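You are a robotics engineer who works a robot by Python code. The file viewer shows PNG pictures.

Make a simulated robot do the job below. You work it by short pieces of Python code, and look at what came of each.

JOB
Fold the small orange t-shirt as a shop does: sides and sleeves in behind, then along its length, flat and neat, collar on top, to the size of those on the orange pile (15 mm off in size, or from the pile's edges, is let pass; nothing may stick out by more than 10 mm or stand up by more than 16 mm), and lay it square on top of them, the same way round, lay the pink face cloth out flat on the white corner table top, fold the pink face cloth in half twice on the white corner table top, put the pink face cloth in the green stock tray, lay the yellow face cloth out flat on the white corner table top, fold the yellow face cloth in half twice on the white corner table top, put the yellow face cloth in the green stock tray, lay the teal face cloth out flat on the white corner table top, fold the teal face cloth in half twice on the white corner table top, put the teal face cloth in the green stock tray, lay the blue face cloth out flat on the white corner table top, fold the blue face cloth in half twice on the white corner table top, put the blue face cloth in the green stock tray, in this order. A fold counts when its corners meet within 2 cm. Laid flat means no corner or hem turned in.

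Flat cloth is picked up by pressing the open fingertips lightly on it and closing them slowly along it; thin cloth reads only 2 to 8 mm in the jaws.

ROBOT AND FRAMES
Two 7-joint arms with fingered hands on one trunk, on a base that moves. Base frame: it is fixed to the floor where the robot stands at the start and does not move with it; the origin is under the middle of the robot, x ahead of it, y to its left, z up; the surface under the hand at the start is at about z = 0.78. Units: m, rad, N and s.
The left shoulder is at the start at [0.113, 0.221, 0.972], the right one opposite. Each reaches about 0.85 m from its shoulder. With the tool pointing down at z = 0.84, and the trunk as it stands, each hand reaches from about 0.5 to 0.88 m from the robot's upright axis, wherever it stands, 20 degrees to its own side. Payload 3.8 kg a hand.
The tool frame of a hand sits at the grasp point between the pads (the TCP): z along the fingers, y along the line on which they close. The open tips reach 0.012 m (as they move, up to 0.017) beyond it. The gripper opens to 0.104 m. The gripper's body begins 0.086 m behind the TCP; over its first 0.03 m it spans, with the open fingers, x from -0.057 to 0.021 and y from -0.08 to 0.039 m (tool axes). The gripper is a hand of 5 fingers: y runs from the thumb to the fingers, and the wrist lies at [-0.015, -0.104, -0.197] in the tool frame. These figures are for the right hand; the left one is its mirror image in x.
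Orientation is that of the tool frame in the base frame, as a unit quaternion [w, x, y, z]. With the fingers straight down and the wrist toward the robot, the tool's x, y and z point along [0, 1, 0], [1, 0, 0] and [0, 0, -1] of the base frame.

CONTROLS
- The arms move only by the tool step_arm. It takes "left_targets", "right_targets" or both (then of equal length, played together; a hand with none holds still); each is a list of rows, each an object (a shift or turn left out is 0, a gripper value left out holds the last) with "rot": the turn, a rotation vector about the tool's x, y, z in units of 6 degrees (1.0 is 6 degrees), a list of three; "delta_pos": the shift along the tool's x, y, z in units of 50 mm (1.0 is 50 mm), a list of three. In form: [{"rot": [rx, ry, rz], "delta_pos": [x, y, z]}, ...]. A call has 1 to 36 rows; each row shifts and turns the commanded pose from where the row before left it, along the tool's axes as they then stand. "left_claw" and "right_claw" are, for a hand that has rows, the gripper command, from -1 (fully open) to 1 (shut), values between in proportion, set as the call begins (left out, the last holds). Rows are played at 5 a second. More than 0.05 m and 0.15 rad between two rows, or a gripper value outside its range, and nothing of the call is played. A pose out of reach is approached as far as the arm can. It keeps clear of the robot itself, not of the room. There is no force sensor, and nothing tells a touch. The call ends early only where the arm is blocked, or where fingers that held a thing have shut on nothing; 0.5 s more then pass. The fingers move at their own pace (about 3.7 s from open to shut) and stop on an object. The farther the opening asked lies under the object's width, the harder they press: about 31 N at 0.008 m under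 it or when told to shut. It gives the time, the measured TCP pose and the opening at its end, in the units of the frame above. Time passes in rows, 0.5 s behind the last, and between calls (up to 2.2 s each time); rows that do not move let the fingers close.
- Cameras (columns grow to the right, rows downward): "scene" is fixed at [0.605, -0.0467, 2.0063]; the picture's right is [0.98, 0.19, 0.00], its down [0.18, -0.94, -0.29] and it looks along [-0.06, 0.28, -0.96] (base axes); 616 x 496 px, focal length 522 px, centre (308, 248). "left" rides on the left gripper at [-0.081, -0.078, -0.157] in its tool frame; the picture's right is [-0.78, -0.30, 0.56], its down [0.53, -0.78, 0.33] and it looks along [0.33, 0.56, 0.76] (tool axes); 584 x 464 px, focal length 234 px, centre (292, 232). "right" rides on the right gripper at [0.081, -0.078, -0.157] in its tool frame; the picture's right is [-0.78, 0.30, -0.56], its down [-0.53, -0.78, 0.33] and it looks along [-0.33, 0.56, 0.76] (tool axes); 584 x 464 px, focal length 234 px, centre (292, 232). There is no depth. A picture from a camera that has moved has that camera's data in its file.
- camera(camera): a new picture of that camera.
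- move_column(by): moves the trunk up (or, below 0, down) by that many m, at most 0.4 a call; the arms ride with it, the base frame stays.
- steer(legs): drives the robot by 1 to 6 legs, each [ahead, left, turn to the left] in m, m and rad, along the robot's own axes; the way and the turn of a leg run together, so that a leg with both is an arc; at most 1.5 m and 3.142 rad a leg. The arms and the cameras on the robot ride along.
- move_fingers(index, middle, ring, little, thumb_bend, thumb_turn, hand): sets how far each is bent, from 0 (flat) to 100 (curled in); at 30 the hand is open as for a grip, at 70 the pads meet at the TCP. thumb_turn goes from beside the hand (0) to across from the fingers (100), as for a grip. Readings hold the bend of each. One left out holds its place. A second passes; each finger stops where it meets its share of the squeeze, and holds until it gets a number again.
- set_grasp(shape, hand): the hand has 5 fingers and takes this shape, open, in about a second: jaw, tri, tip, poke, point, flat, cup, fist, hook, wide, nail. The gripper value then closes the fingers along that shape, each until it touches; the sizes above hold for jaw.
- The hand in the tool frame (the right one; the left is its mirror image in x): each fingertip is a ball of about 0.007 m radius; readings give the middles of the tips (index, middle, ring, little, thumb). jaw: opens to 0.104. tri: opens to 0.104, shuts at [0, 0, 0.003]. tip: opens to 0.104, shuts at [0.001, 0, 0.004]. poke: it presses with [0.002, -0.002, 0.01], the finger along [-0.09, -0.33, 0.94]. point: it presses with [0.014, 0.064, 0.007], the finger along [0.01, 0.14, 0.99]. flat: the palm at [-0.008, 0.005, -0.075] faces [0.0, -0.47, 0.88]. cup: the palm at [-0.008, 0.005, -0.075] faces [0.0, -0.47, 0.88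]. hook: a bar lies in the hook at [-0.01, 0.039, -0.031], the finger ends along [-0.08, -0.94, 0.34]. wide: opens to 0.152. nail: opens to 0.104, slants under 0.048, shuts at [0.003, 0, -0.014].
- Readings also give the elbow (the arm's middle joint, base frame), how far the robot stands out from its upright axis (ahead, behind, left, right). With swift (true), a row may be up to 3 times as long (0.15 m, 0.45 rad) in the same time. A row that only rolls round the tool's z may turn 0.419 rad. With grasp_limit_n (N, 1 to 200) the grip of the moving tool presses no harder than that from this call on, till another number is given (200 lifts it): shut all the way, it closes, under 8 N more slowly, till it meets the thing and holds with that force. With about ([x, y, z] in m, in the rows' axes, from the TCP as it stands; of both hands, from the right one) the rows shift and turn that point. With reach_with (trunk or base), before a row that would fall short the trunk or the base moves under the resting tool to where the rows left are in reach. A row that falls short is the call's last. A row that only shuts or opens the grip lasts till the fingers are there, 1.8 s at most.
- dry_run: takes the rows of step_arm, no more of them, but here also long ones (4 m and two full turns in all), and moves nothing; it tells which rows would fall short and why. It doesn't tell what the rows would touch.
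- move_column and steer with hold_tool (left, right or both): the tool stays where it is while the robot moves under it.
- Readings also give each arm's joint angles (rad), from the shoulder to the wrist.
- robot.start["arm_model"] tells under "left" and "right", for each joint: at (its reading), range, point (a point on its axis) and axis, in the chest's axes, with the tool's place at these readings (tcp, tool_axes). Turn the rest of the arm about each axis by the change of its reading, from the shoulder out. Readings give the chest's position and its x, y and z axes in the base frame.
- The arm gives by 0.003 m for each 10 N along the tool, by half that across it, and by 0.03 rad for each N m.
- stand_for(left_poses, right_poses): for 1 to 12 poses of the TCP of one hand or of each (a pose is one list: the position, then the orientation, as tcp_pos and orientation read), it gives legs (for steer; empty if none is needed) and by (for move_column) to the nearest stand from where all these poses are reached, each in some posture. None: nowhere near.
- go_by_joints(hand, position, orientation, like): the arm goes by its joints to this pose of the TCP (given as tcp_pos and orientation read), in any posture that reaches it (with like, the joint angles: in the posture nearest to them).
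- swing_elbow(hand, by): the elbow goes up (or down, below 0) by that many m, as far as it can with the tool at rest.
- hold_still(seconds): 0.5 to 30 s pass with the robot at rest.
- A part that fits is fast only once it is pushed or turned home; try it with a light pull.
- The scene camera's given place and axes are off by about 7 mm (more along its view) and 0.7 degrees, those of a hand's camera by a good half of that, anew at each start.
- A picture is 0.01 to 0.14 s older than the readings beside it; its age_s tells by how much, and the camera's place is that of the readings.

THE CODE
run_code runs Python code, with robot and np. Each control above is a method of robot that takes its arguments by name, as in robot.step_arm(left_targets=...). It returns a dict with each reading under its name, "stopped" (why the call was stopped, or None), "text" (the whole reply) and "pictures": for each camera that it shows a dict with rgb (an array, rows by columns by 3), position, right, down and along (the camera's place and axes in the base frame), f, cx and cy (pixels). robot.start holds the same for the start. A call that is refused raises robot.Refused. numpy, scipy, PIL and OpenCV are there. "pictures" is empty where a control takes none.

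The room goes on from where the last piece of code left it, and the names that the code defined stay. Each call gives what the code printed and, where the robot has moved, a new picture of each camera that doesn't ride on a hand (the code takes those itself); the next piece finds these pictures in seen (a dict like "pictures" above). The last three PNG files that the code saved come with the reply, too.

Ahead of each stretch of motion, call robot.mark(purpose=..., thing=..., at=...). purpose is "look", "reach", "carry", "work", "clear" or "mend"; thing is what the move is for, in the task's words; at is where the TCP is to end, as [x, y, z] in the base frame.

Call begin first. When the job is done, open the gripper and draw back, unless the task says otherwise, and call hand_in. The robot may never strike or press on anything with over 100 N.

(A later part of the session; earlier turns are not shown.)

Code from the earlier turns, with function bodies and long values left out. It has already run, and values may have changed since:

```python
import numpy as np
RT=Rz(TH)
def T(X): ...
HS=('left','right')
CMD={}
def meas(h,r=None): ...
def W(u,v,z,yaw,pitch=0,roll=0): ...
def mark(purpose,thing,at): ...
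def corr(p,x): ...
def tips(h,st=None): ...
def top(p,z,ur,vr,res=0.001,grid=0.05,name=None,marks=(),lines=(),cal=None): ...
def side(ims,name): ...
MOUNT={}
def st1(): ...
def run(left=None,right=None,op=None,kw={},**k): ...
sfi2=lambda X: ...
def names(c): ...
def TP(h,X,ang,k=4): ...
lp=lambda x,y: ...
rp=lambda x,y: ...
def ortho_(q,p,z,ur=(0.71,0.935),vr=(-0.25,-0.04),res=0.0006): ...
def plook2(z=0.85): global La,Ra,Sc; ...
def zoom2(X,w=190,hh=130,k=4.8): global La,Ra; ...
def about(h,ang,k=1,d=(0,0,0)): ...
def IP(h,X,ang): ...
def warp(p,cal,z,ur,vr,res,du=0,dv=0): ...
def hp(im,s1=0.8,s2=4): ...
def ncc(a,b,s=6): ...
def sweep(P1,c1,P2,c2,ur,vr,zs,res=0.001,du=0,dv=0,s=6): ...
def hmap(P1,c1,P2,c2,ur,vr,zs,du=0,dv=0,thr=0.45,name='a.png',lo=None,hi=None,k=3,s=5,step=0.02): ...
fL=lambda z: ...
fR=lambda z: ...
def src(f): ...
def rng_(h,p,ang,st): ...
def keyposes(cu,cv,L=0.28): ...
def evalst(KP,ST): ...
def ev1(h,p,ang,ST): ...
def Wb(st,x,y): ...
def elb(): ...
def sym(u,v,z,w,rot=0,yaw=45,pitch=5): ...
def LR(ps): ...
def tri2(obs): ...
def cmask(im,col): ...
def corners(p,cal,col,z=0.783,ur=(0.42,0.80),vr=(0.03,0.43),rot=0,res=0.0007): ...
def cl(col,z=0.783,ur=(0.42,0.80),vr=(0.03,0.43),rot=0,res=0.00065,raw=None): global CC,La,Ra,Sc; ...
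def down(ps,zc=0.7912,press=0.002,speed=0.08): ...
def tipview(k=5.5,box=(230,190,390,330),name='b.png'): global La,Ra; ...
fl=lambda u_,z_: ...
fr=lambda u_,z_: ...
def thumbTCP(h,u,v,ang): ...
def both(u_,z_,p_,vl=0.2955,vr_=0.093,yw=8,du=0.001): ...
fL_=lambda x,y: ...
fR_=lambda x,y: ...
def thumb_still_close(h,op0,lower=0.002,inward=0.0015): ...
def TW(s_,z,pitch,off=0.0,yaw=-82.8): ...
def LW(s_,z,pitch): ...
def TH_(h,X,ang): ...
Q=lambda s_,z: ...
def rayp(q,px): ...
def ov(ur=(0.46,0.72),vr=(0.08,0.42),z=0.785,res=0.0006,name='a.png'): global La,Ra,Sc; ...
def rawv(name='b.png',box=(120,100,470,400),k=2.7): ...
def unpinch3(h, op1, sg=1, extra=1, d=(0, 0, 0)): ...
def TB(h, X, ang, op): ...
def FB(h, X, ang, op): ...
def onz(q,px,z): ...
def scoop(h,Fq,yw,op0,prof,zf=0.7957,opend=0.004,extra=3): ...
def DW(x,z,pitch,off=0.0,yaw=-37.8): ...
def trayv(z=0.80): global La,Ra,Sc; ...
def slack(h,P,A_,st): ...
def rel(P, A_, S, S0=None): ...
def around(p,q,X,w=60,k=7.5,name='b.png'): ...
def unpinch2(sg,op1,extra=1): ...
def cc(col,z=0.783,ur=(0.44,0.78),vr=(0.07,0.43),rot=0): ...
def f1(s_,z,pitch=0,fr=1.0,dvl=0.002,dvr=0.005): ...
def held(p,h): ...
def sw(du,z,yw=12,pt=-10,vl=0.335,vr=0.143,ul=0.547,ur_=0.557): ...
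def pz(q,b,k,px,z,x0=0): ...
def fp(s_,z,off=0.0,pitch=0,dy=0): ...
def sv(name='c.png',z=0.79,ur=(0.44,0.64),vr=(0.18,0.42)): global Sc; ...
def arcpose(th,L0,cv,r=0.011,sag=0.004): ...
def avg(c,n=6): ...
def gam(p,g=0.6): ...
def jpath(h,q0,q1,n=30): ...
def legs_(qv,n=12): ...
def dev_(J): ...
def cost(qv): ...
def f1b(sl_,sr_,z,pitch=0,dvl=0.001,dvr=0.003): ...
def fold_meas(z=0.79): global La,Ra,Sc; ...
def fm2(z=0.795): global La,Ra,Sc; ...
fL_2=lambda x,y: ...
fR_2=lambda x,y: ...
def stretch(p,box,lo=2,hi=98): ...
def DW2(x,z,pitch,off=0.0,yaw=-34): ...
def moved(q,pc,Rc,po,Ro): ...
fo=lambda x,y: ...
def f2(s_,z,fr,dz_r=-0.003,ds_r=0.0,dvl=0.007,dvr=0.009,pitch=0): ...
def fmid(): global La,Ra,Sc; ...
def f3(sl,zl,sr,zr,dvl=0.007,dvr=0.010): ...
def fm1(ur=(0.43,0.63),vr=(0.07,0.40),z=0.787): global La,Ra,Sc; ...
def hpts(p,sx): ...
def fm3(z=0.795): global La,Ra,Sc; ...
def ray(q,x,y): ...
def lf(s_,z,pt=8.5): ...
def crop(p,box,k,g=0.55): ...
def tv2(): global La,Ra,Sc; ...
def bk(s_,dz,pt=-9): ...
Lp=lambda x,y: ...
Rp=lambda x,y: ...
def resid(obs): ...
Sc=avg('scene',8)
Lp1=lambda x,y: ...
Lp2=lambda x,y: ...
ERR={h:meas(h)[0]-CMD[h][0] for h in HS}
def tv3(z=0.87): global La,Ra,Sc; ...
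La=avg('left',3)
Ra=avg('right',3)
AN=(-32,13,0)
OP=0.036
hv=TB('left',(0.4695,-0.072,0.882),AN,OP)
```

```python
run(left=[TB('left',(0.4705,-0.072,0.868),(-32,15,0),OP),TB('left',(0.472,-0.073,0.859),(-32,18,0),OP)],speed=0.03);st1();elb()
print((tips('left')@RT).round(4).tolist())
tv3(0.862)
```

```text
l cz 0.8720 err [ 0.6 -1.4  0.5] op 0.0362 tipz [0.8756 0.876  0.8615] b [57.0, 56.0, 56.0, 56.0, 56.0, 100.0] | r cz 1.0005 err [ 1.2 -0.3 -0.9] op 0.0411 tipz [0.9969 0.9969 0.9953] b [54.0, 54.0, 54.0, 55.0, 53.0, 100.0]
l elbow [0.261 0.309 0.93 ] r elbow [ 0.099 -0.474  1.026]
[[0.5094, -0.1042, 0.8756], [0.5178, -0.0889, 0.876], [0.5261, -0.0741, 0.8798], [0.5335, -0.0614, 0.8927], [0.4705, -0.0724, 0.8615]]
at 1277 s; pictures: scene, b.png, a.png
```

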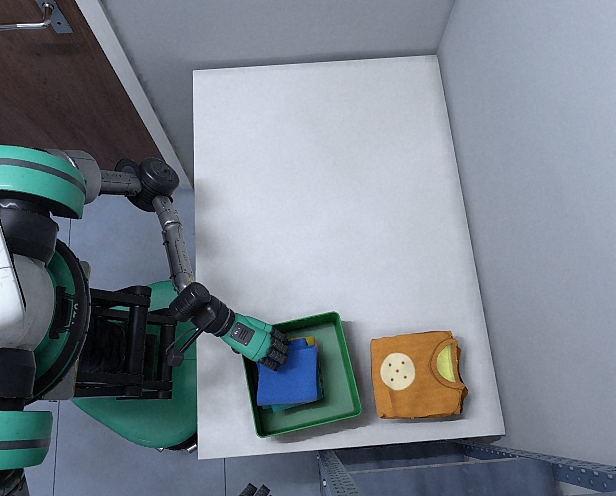

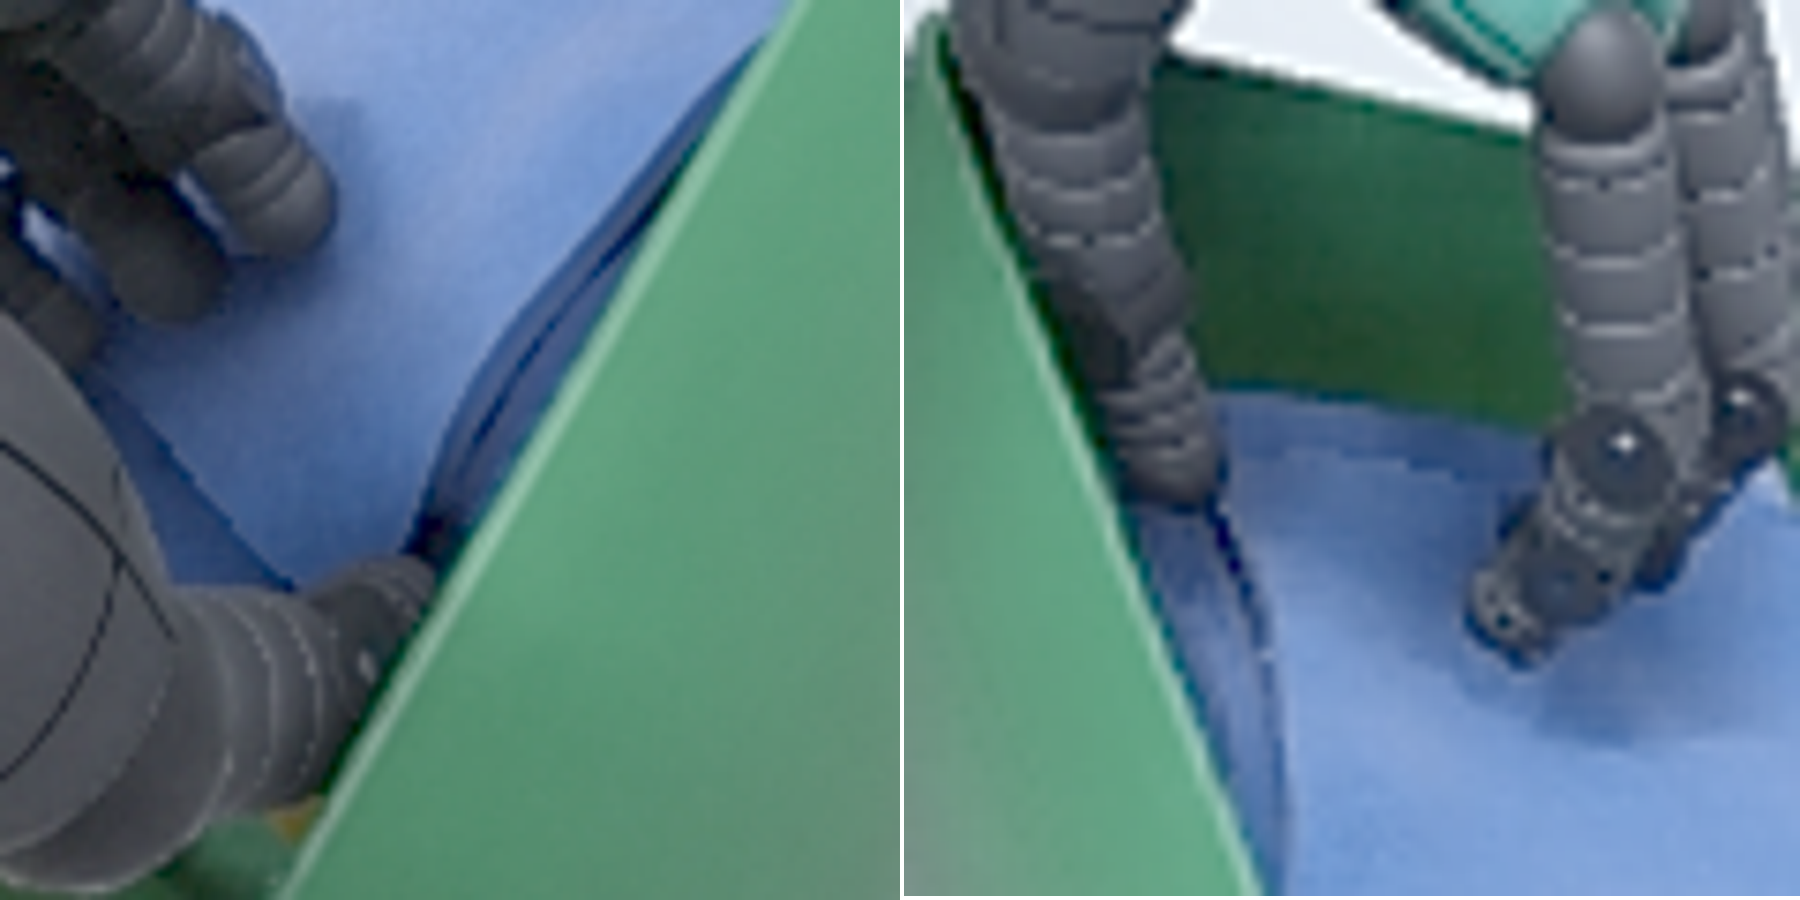

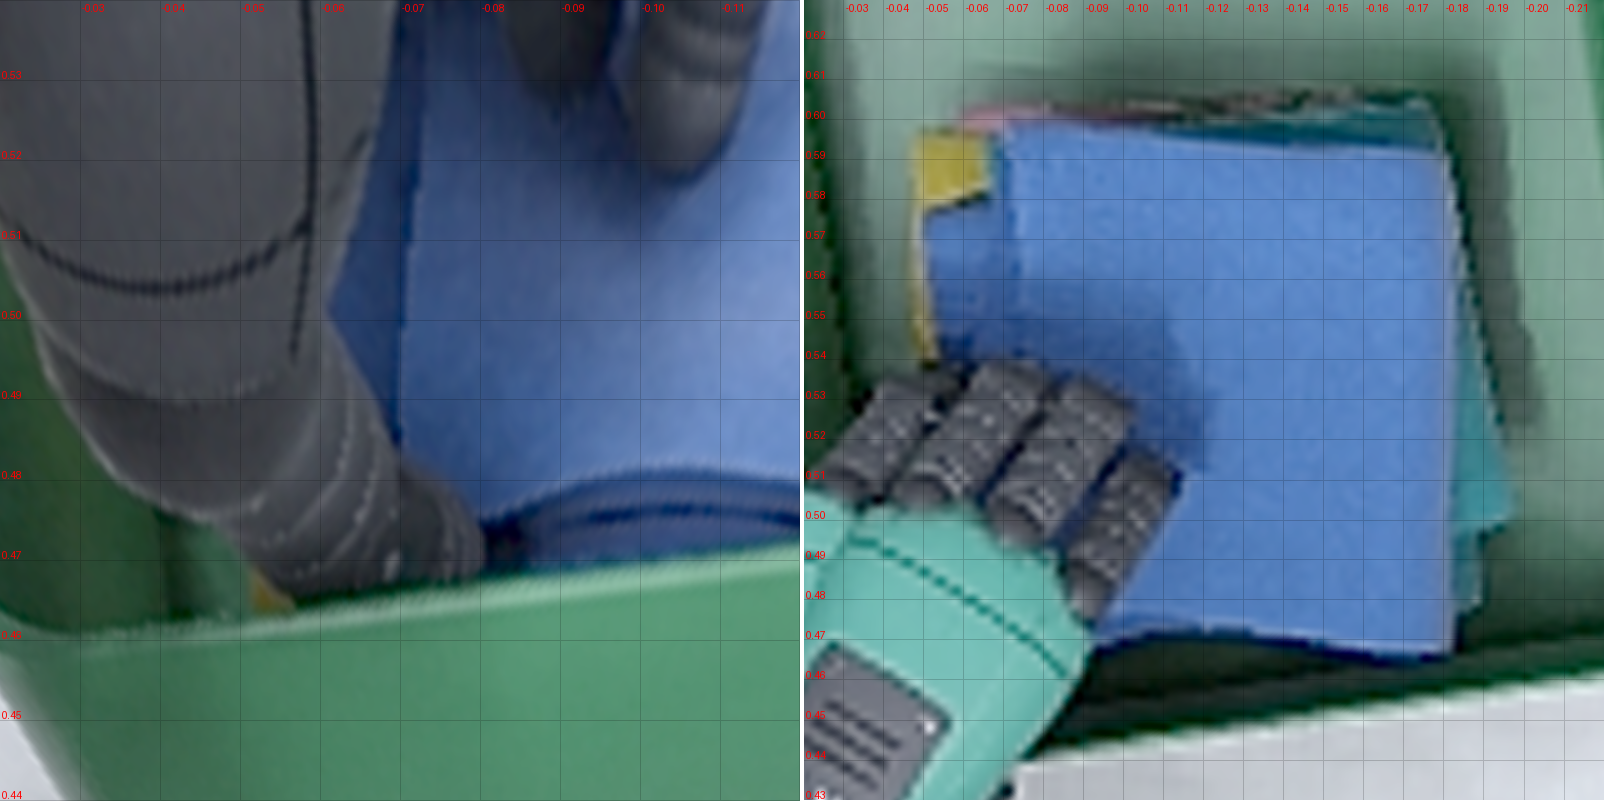

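```python
qR=corr(Ra,MOUNT['right']);C=T(qR['position']);th=(tips('left')@RT)[4]
nv=np.array([np.cos(np.radians(-32)),np.sin(np.radians(-32)),0]);sv_=np.array([-nv[1],nv[0],0])
X0=None
for nm,px in (('ball',(1175,455)),('joint',(1128,290)),('mid',(1080,170)),('base',(1060,60)),('backjoint',(1060,300)),('backbase',(965,60))):
    d=ray(qR,175+(px[0]-904)/11.2,85+px[1]/11.2);X=C+d*((th-C)@sv_)/(d@sv_)
    if X0 is None: X0=X
    print(nm,X.round(4),(X-X0+th).round(4))
qL=corr(La,MOUNT['left']);C=T(qL['position']);print(C)
for px in ((285,895),(440,590),(790,5)):
    d=ray(qL,255+px[0]/7.5,215+px[1]/7.5);print((C+d*(0.885-C[2])/d[2]).round(4))
```

```text
ball [ 0.4678 -0.0707  0.8584] [ 0.4705 -0.0724  0.8615]
joint [ 0.457  -0.0639  0.8791] [ 0.4597 -0.0656  0.8822]
mid [ 0.4486 -0.0587  0.8914] [ 0.4513 -0.0604  0.8946]
base [ 0.4436 -0.0555  0.9042] [ 0.4463 -0.0572  0.9073]
backjoint [ 0.4508 -0.0601  0.871 ] [ 0.4535 -0.0618  0.8741]
backbase [ 0.435  -0.0502  0.8957] [ 0.4377 -0.0519  0.8988]
[ 0.3429675  -0.08518704  0.99536609]
[ 0.4406 -0.0544  0.885 ]
[ 0.4459 -0.0805  0.885 ]
[ 0.4524 -0.1408  0.885 ]
at 1277 s; pictures: none, as the robot has not moved
```

```python
run(left=[TB('left',(0.4685,-0.0715,0.859),(-32,11,0),OP)],speed=0.02);st1();elb()
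print((tips('left')@RT).round(4).tolist())
tv3(0.862)
```

```text
l cz 0.8691 err [ 1.1 -1.2 -0.2] op 0.0363 tipz [0.8689 0.8693 0.861 ] b [57.0, 56.0, 56.0, 56.0, 56.0, 100.0] | r cz 1.0005 err [ 1.3 -0.5 -1. ] op 0.0411 tipz [0.9968 0.9968 0.9952] b [54.0, 54.0, 54.0, 55.0, 53.0, 100.0]
l elbow [0.274 0.296 0.934] r elbow [ 0.099 -0.474  1.026]
[[0.5077, -0.1034, 0.8689], [0.5161, -0.0881, 0.8693], [0.5248, -0.0735, 0.8732], [0.5335, -0.0616, 0.886], [0.4676, -0.0708, 0.861]]
at 1277 s; pictures: scene, b.png, a.png
```

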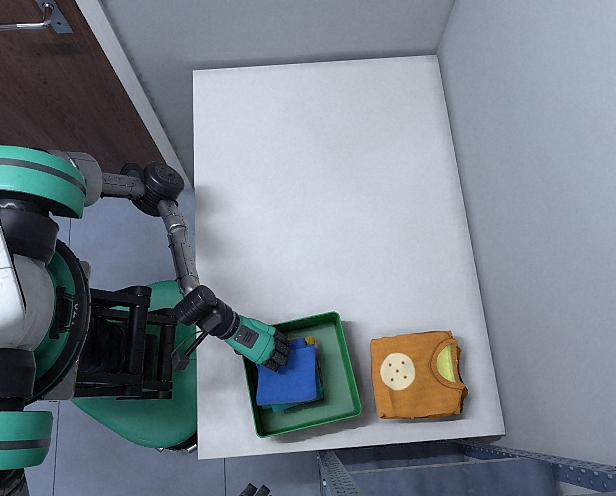

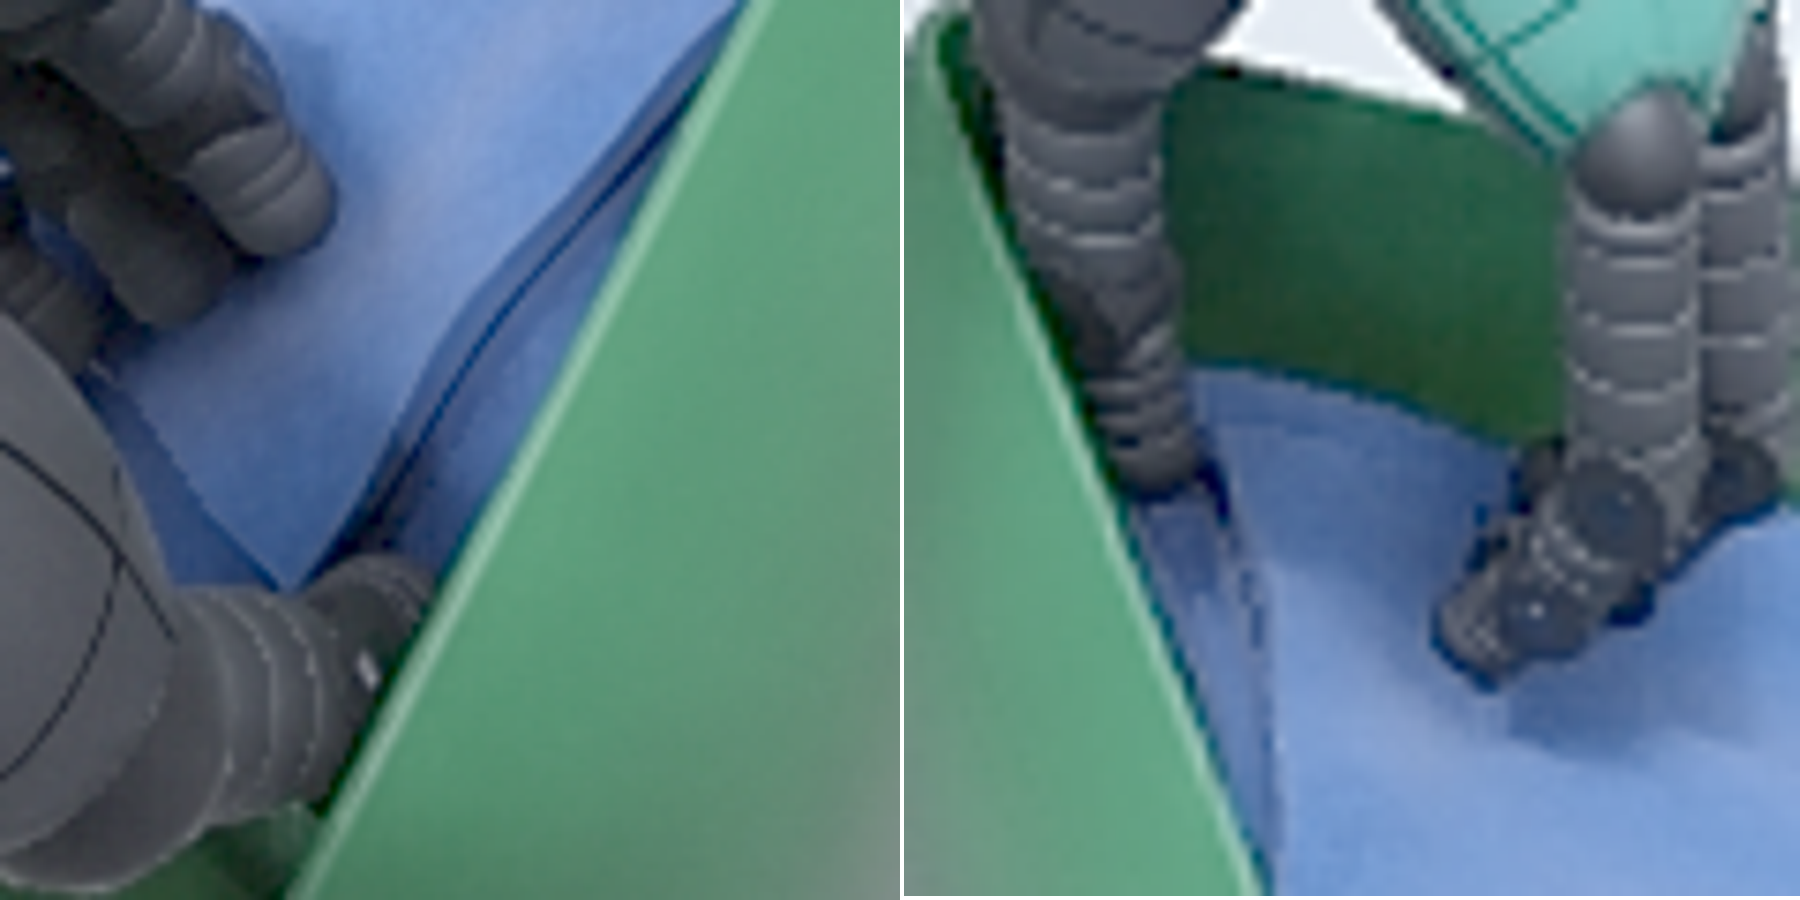

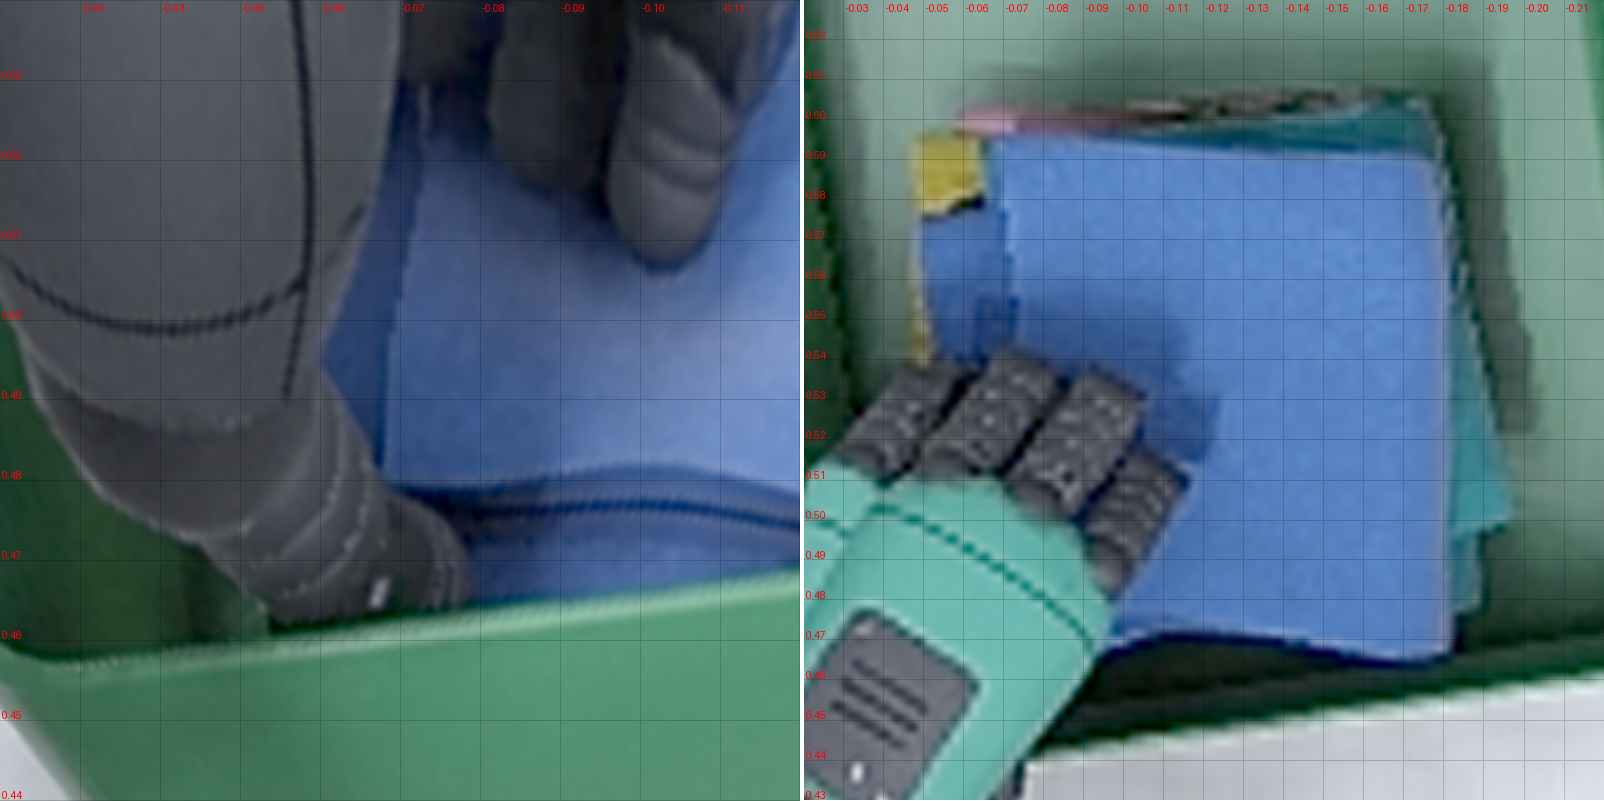

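```python
run(left=[TB('left',(0.468,-0.0712,0.8555),(-32,11.5,0),OP)],speed=0.02);st1()
La=avg('left',3);Ra=avg('right',3);side([crop(La,(255,215,375,335),7.5,0.5),crop(Ra,(175,85,255,165),11.2,0.5)],'c.png')
p_,Rm=CMD['left'];Fc=T(p_+ERR['left']+Rm@np.array([0.0025,OP/2+0.0075,0.0045]));print(Fc)
PROF5=[(0.051,11.5),(0.0454,14.5),(0.04,15),(0.034,13),(0.029,9),(0.023,5),(0.015,3)]
r=scoop('left',Fc[:2],-32,OP,PROF5,zf=float(Fc[2])+0.001);print(r.get('stopped'));st1()
print((tips('left')@RT).round(4).tolist(),T(CMD['left'][0]))
tv3(0.865)
```

```text
l cz 0.8658 err [ 1.1 -1.3  0. ] op 0.0363 tipz [0.866  0.8665 0.8576] b [57.0, 56.0, 56.0, 56.0, 56.0, 100.0] | r cz 1.0005 err [ 1.2 -0.4 -1. ] op 0.0411 tipz [0.9968 0.9968 0.9952] b [54.0, 54.0, 54.0, 55.0, 53.0, 100.0]
[ 0.51170699 -0.09556321  0.86566776]
None
l cz 0.8713 err [ 0.9 -1.4 -0.6] op 0.0 tipz [0.866  0.8646 0.865 ] b [67.0, 68.0, 72.0, 72.0, 70.0, 100.0] | r cz 1.0005 err [ 1.2 -0.4 -0.9] op 0.0411 tipz [0.9969 0.9969 0.9953] b [54.0, 54.0, 54.0, 55.0, 53.0, 100.0]
[[0.5039, -0.1013, 0.866], [0.5137, -0.0865, 0.8646], [0.5178, -0.0694, 0.8706], [0.5252, -0.056, 0.883], [0.4926, -0.0881, 0.865]] [ 0.50129236 -0.09151165  0.87129412]
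at 1281 s; pictures: scene, c.png, b.png, a.png
```

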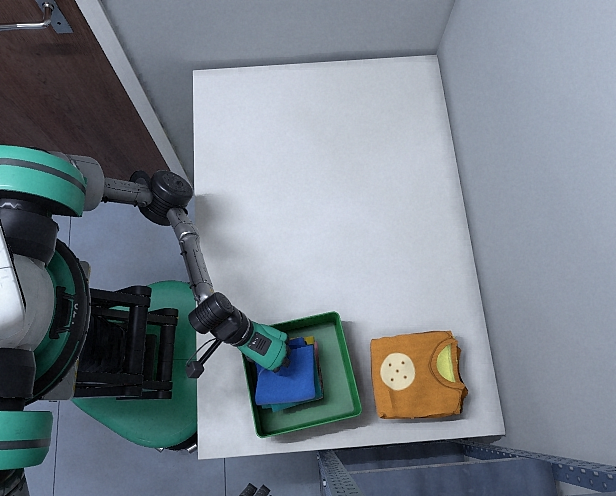

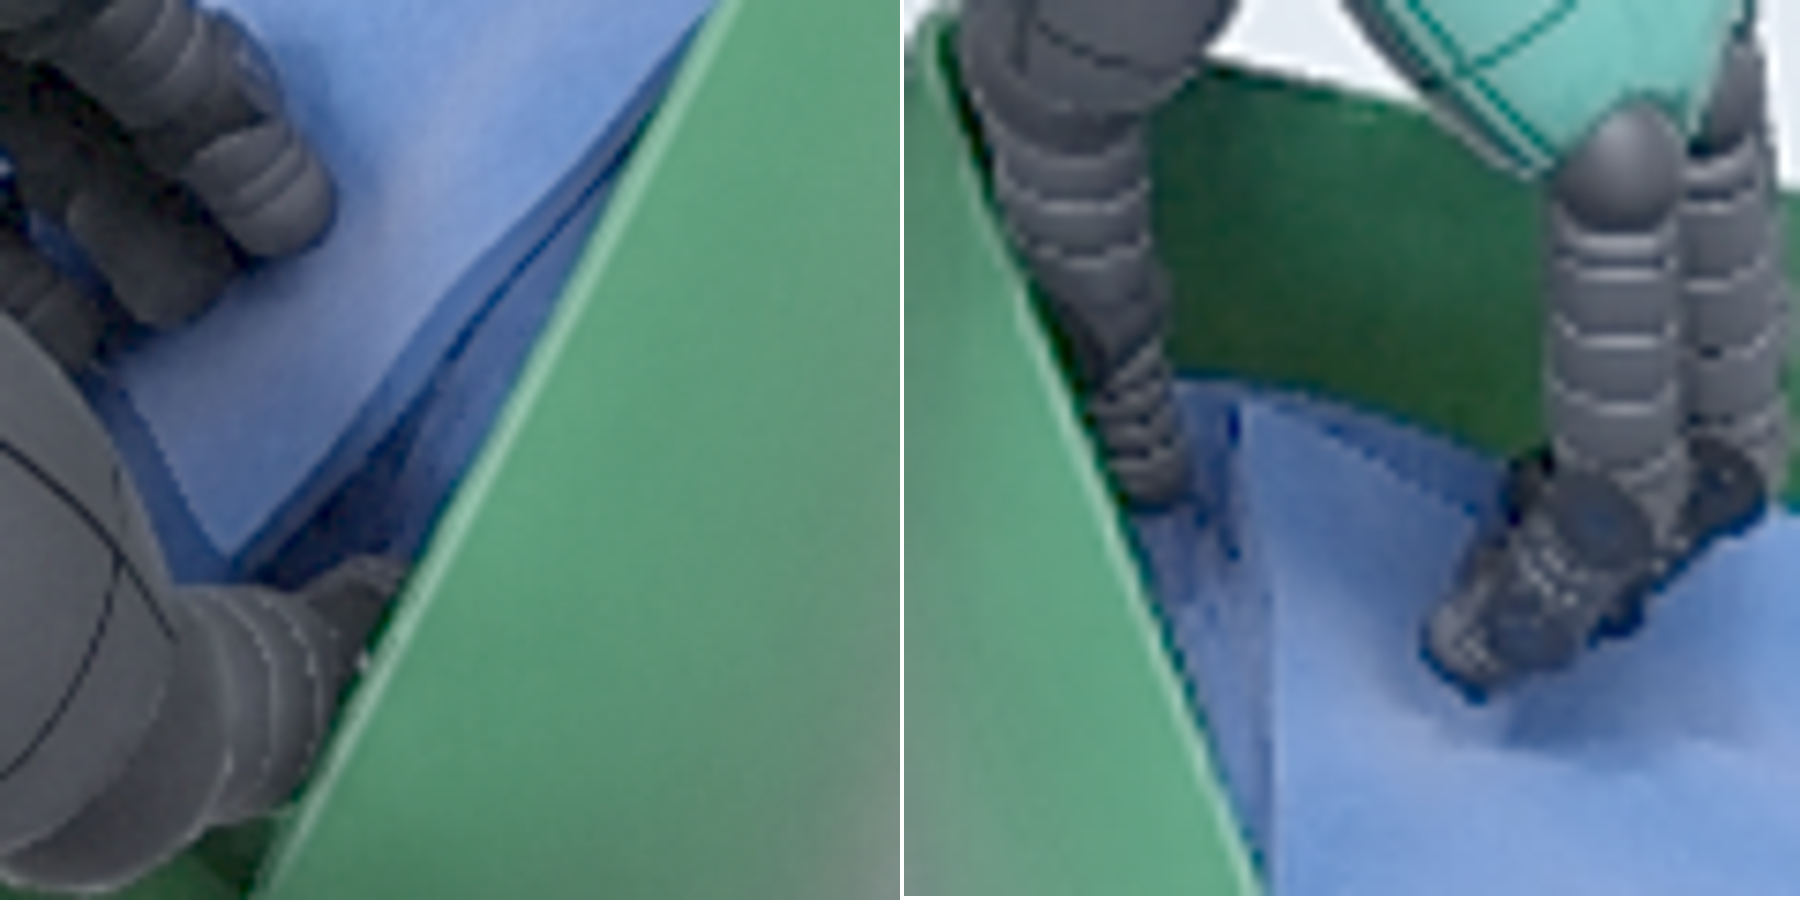

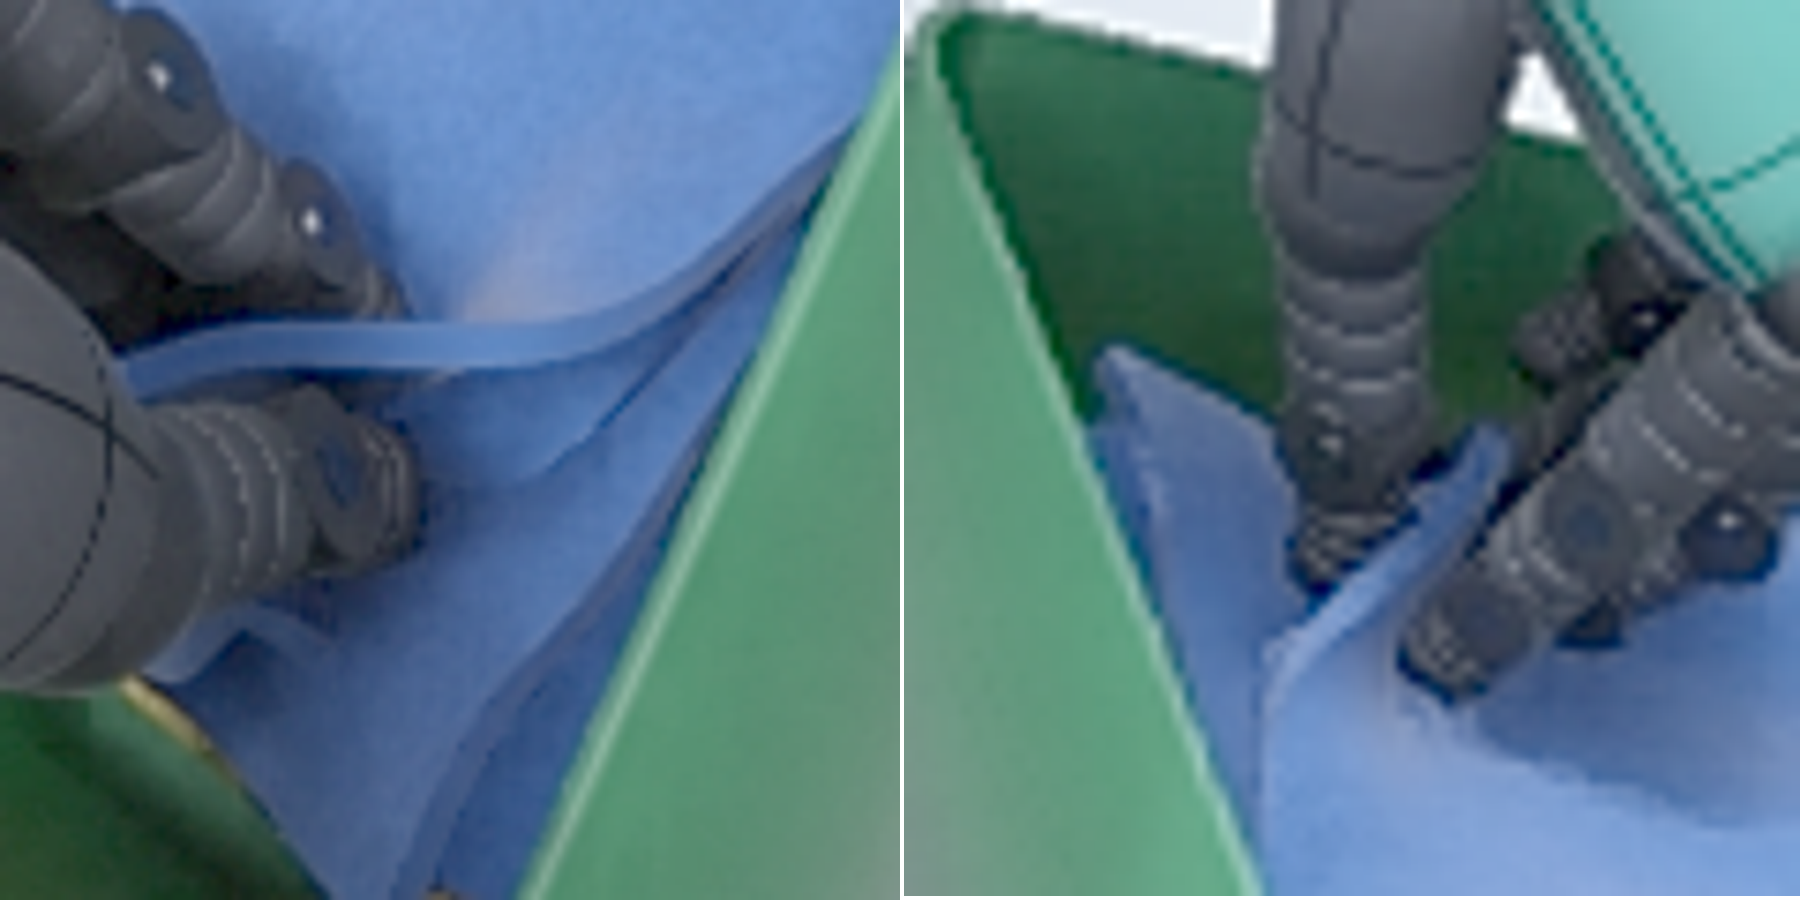

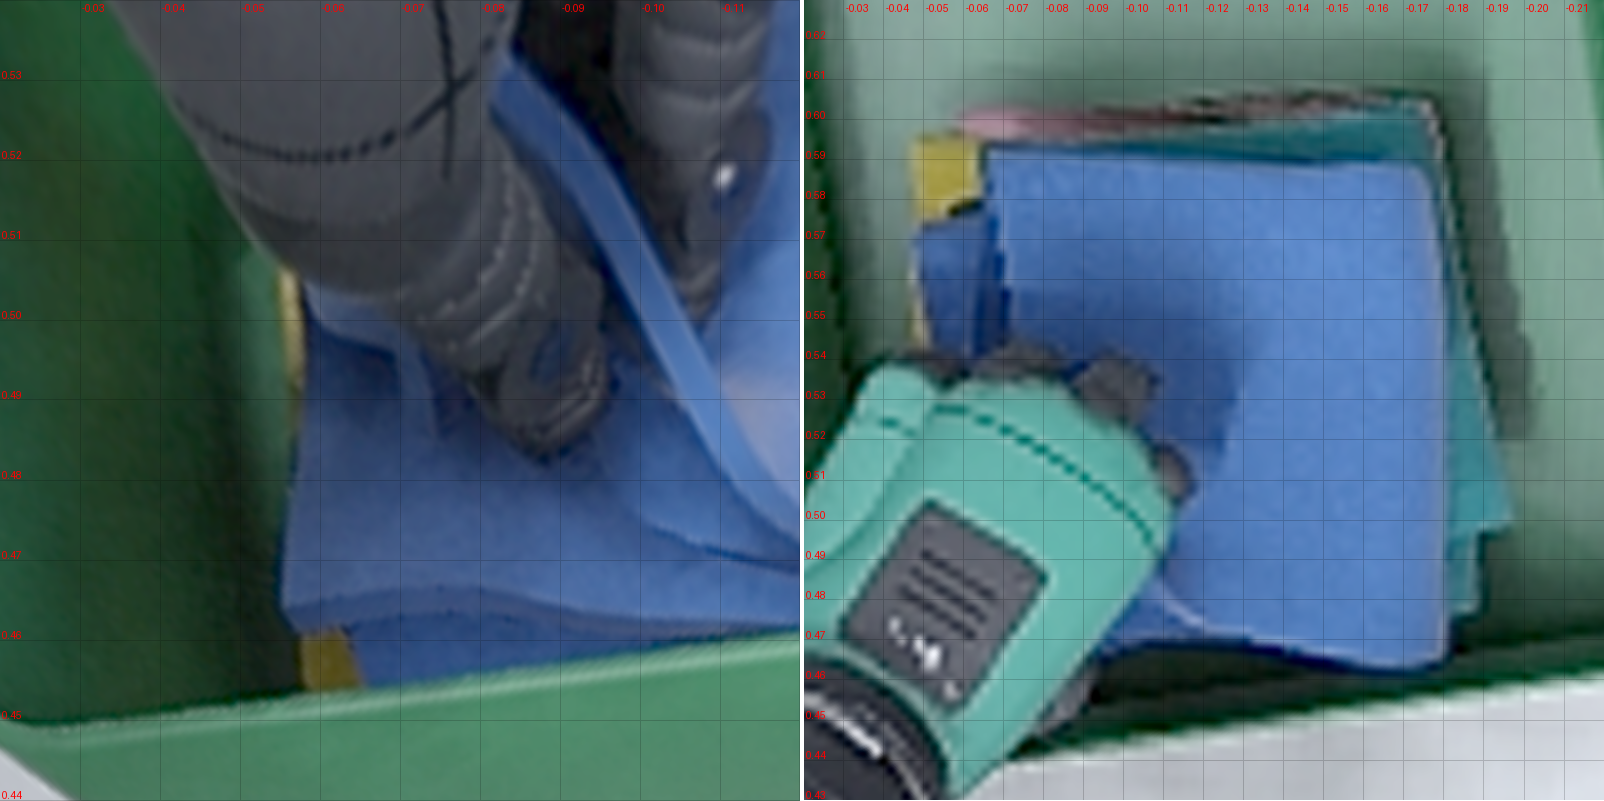

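```python
Q0=T(CMD['left'][0])
run(left=[W(Q0[0]-0.002,Q0[1],Q0[2]+0.011,-32,3,0),W(Q0[0]-0.009,Q0[1],Q0[2]+0.013,-32,3,0)],speed=0.025);st1()
tv3(0.865)
```

```text
l cz 0.8843 err [ 1.3 -0.5  0.2] op 0.0 tipz [0.8797 0.879  0.8788] b [67.0, 68.0, 72.0, 72.0, 70.0, 100.0] | r cz 1.0005 err [ 1.1 -0.4 -0.8] op 0.0411 tipz [0.997  0.997  0.9954] b [54.0, 54.0, 54.0, 55.0, 53.0, 100.0]
at 1282 s; pictures: scene, b.png, a.png
```

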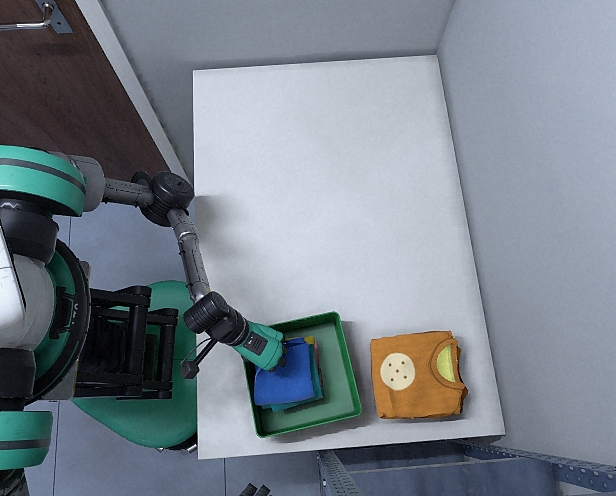

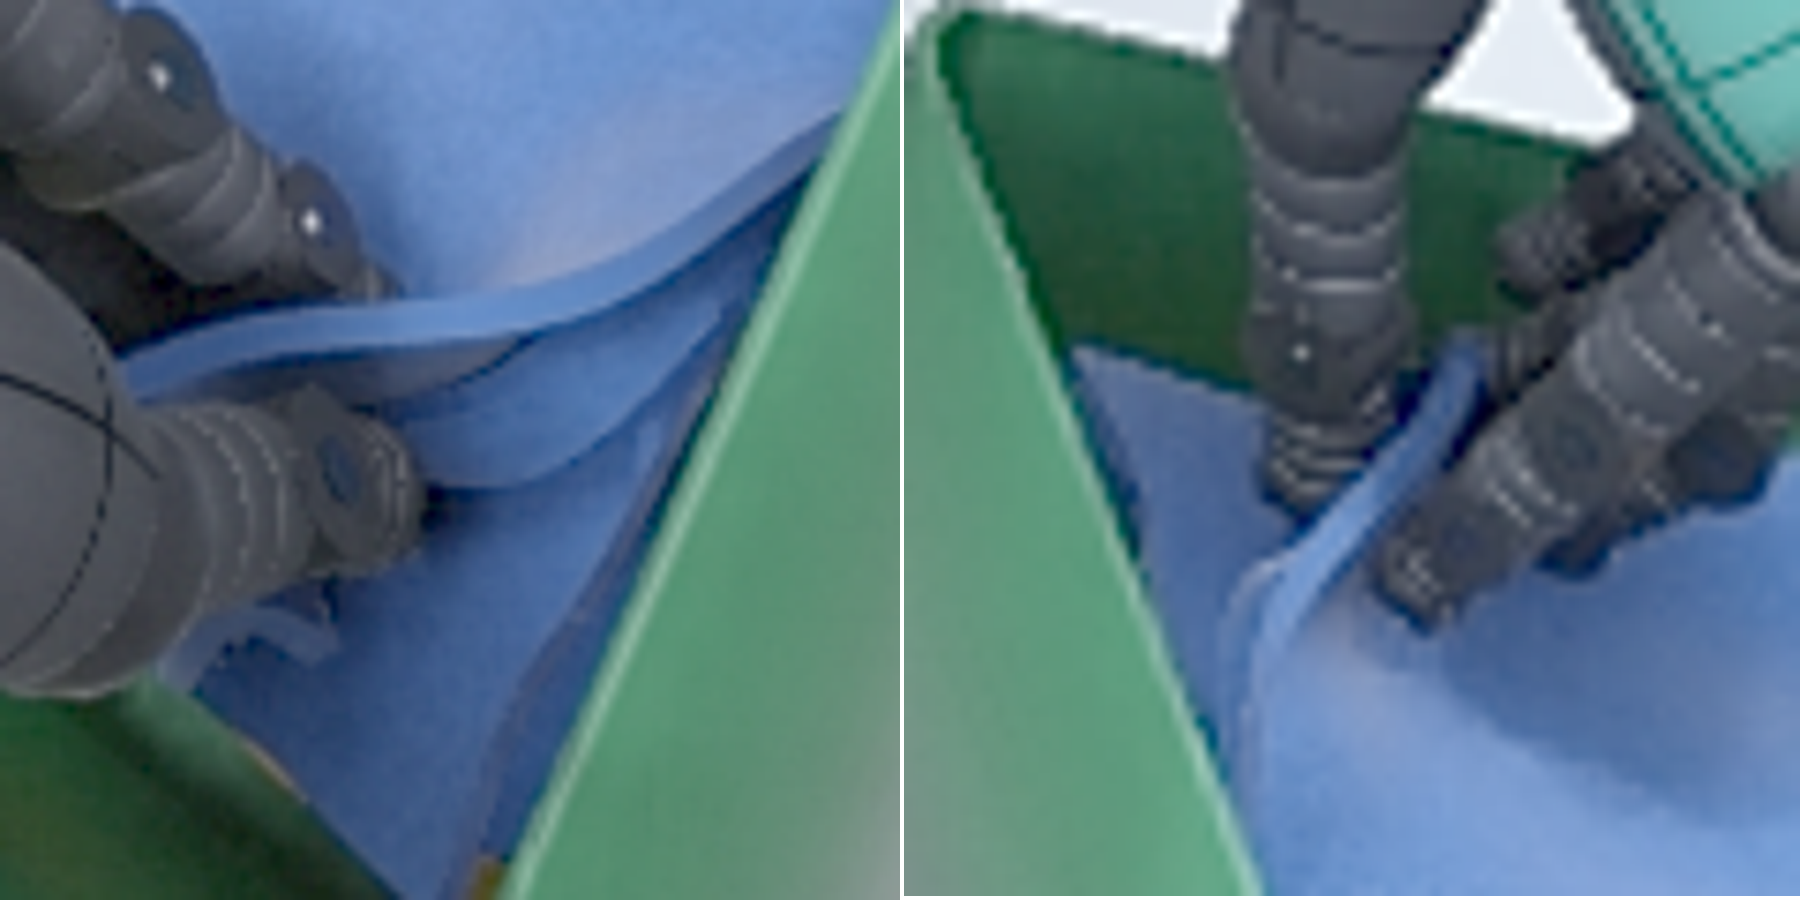

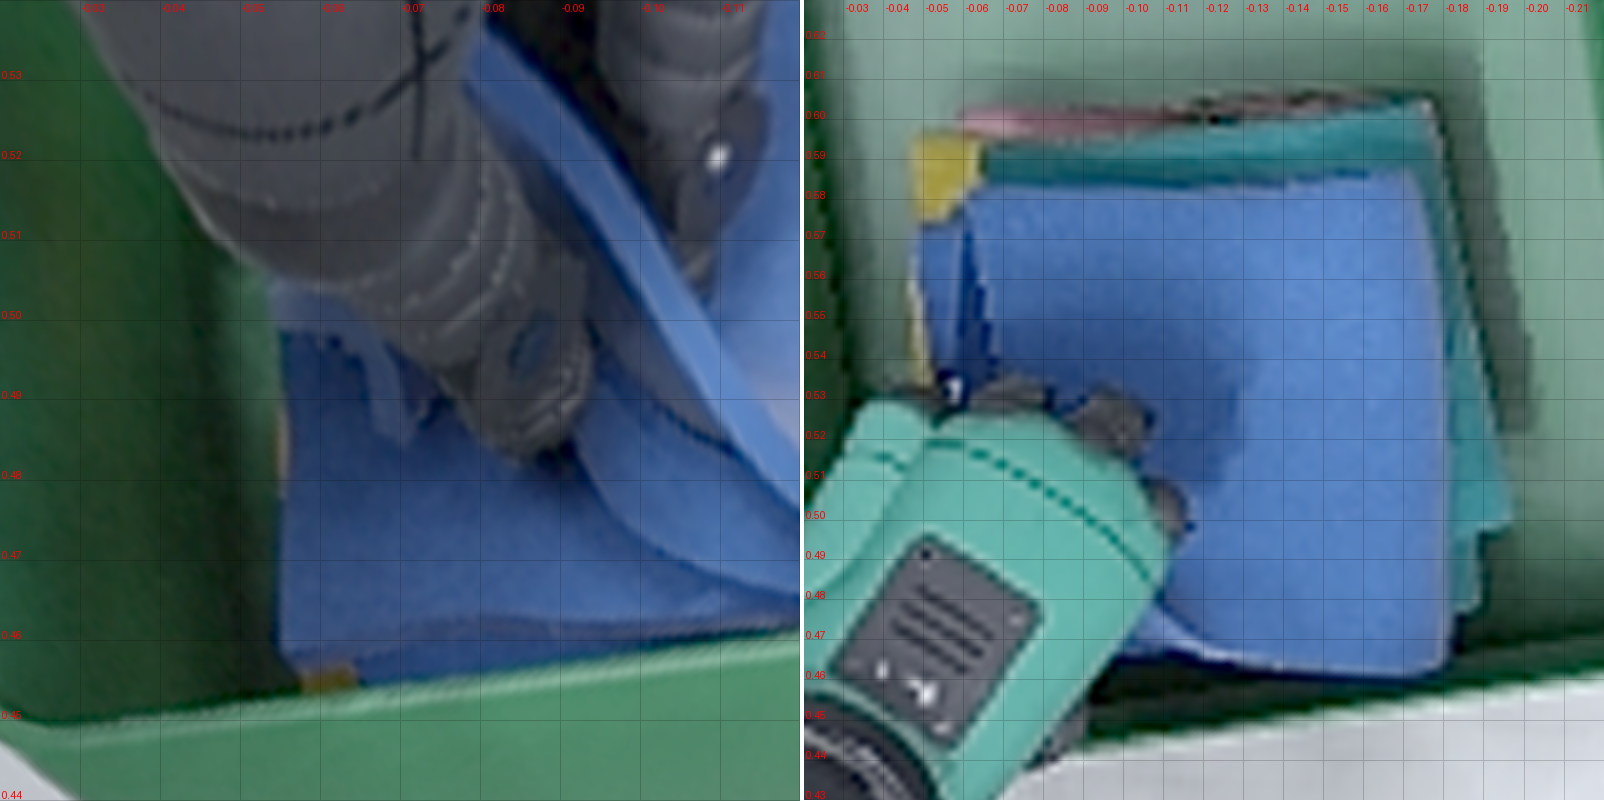

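```python
run(left=[W(Q0[0]-0.012,Q0[1]-0.001,Q0[2]+0.014,-32,1,0)],speed=0.02)
mark('clear','blue face cloth',W(0.49,-0.08,0.93,-32,0,0))
unpinch3('left',0.028,d=(0,0,0.003));st1();print((tips('left')@RT).round(4).tolist())
tv3(0.865)
```

```text
l cz 0.8881 err [ 1.  -0.8 -1.2] op 0.0293 tipz [0.8828 0.8835 0.8832] b [59.0, 59.0, 59.0, 59.0, 58.0, 100.0] | r cz 1.0005 err [ 1.3 -0.3 -0.8] op 0.0411 tipz [0.997  0.997  0.9954] b [54.0, 54.0, 54.0, 55.0, 53.0, 100.0]
[[0.4945, -0.1025, 0.8828], [0.5028, -0.0888, 0.8835], [0.5128, -0.075, 0.8875], [0.5219, -0.0619, 0.8992], [0.4602, -0.0758, 0.8832]]
at 1286 s; pictures: scene, b.png, a.png
```

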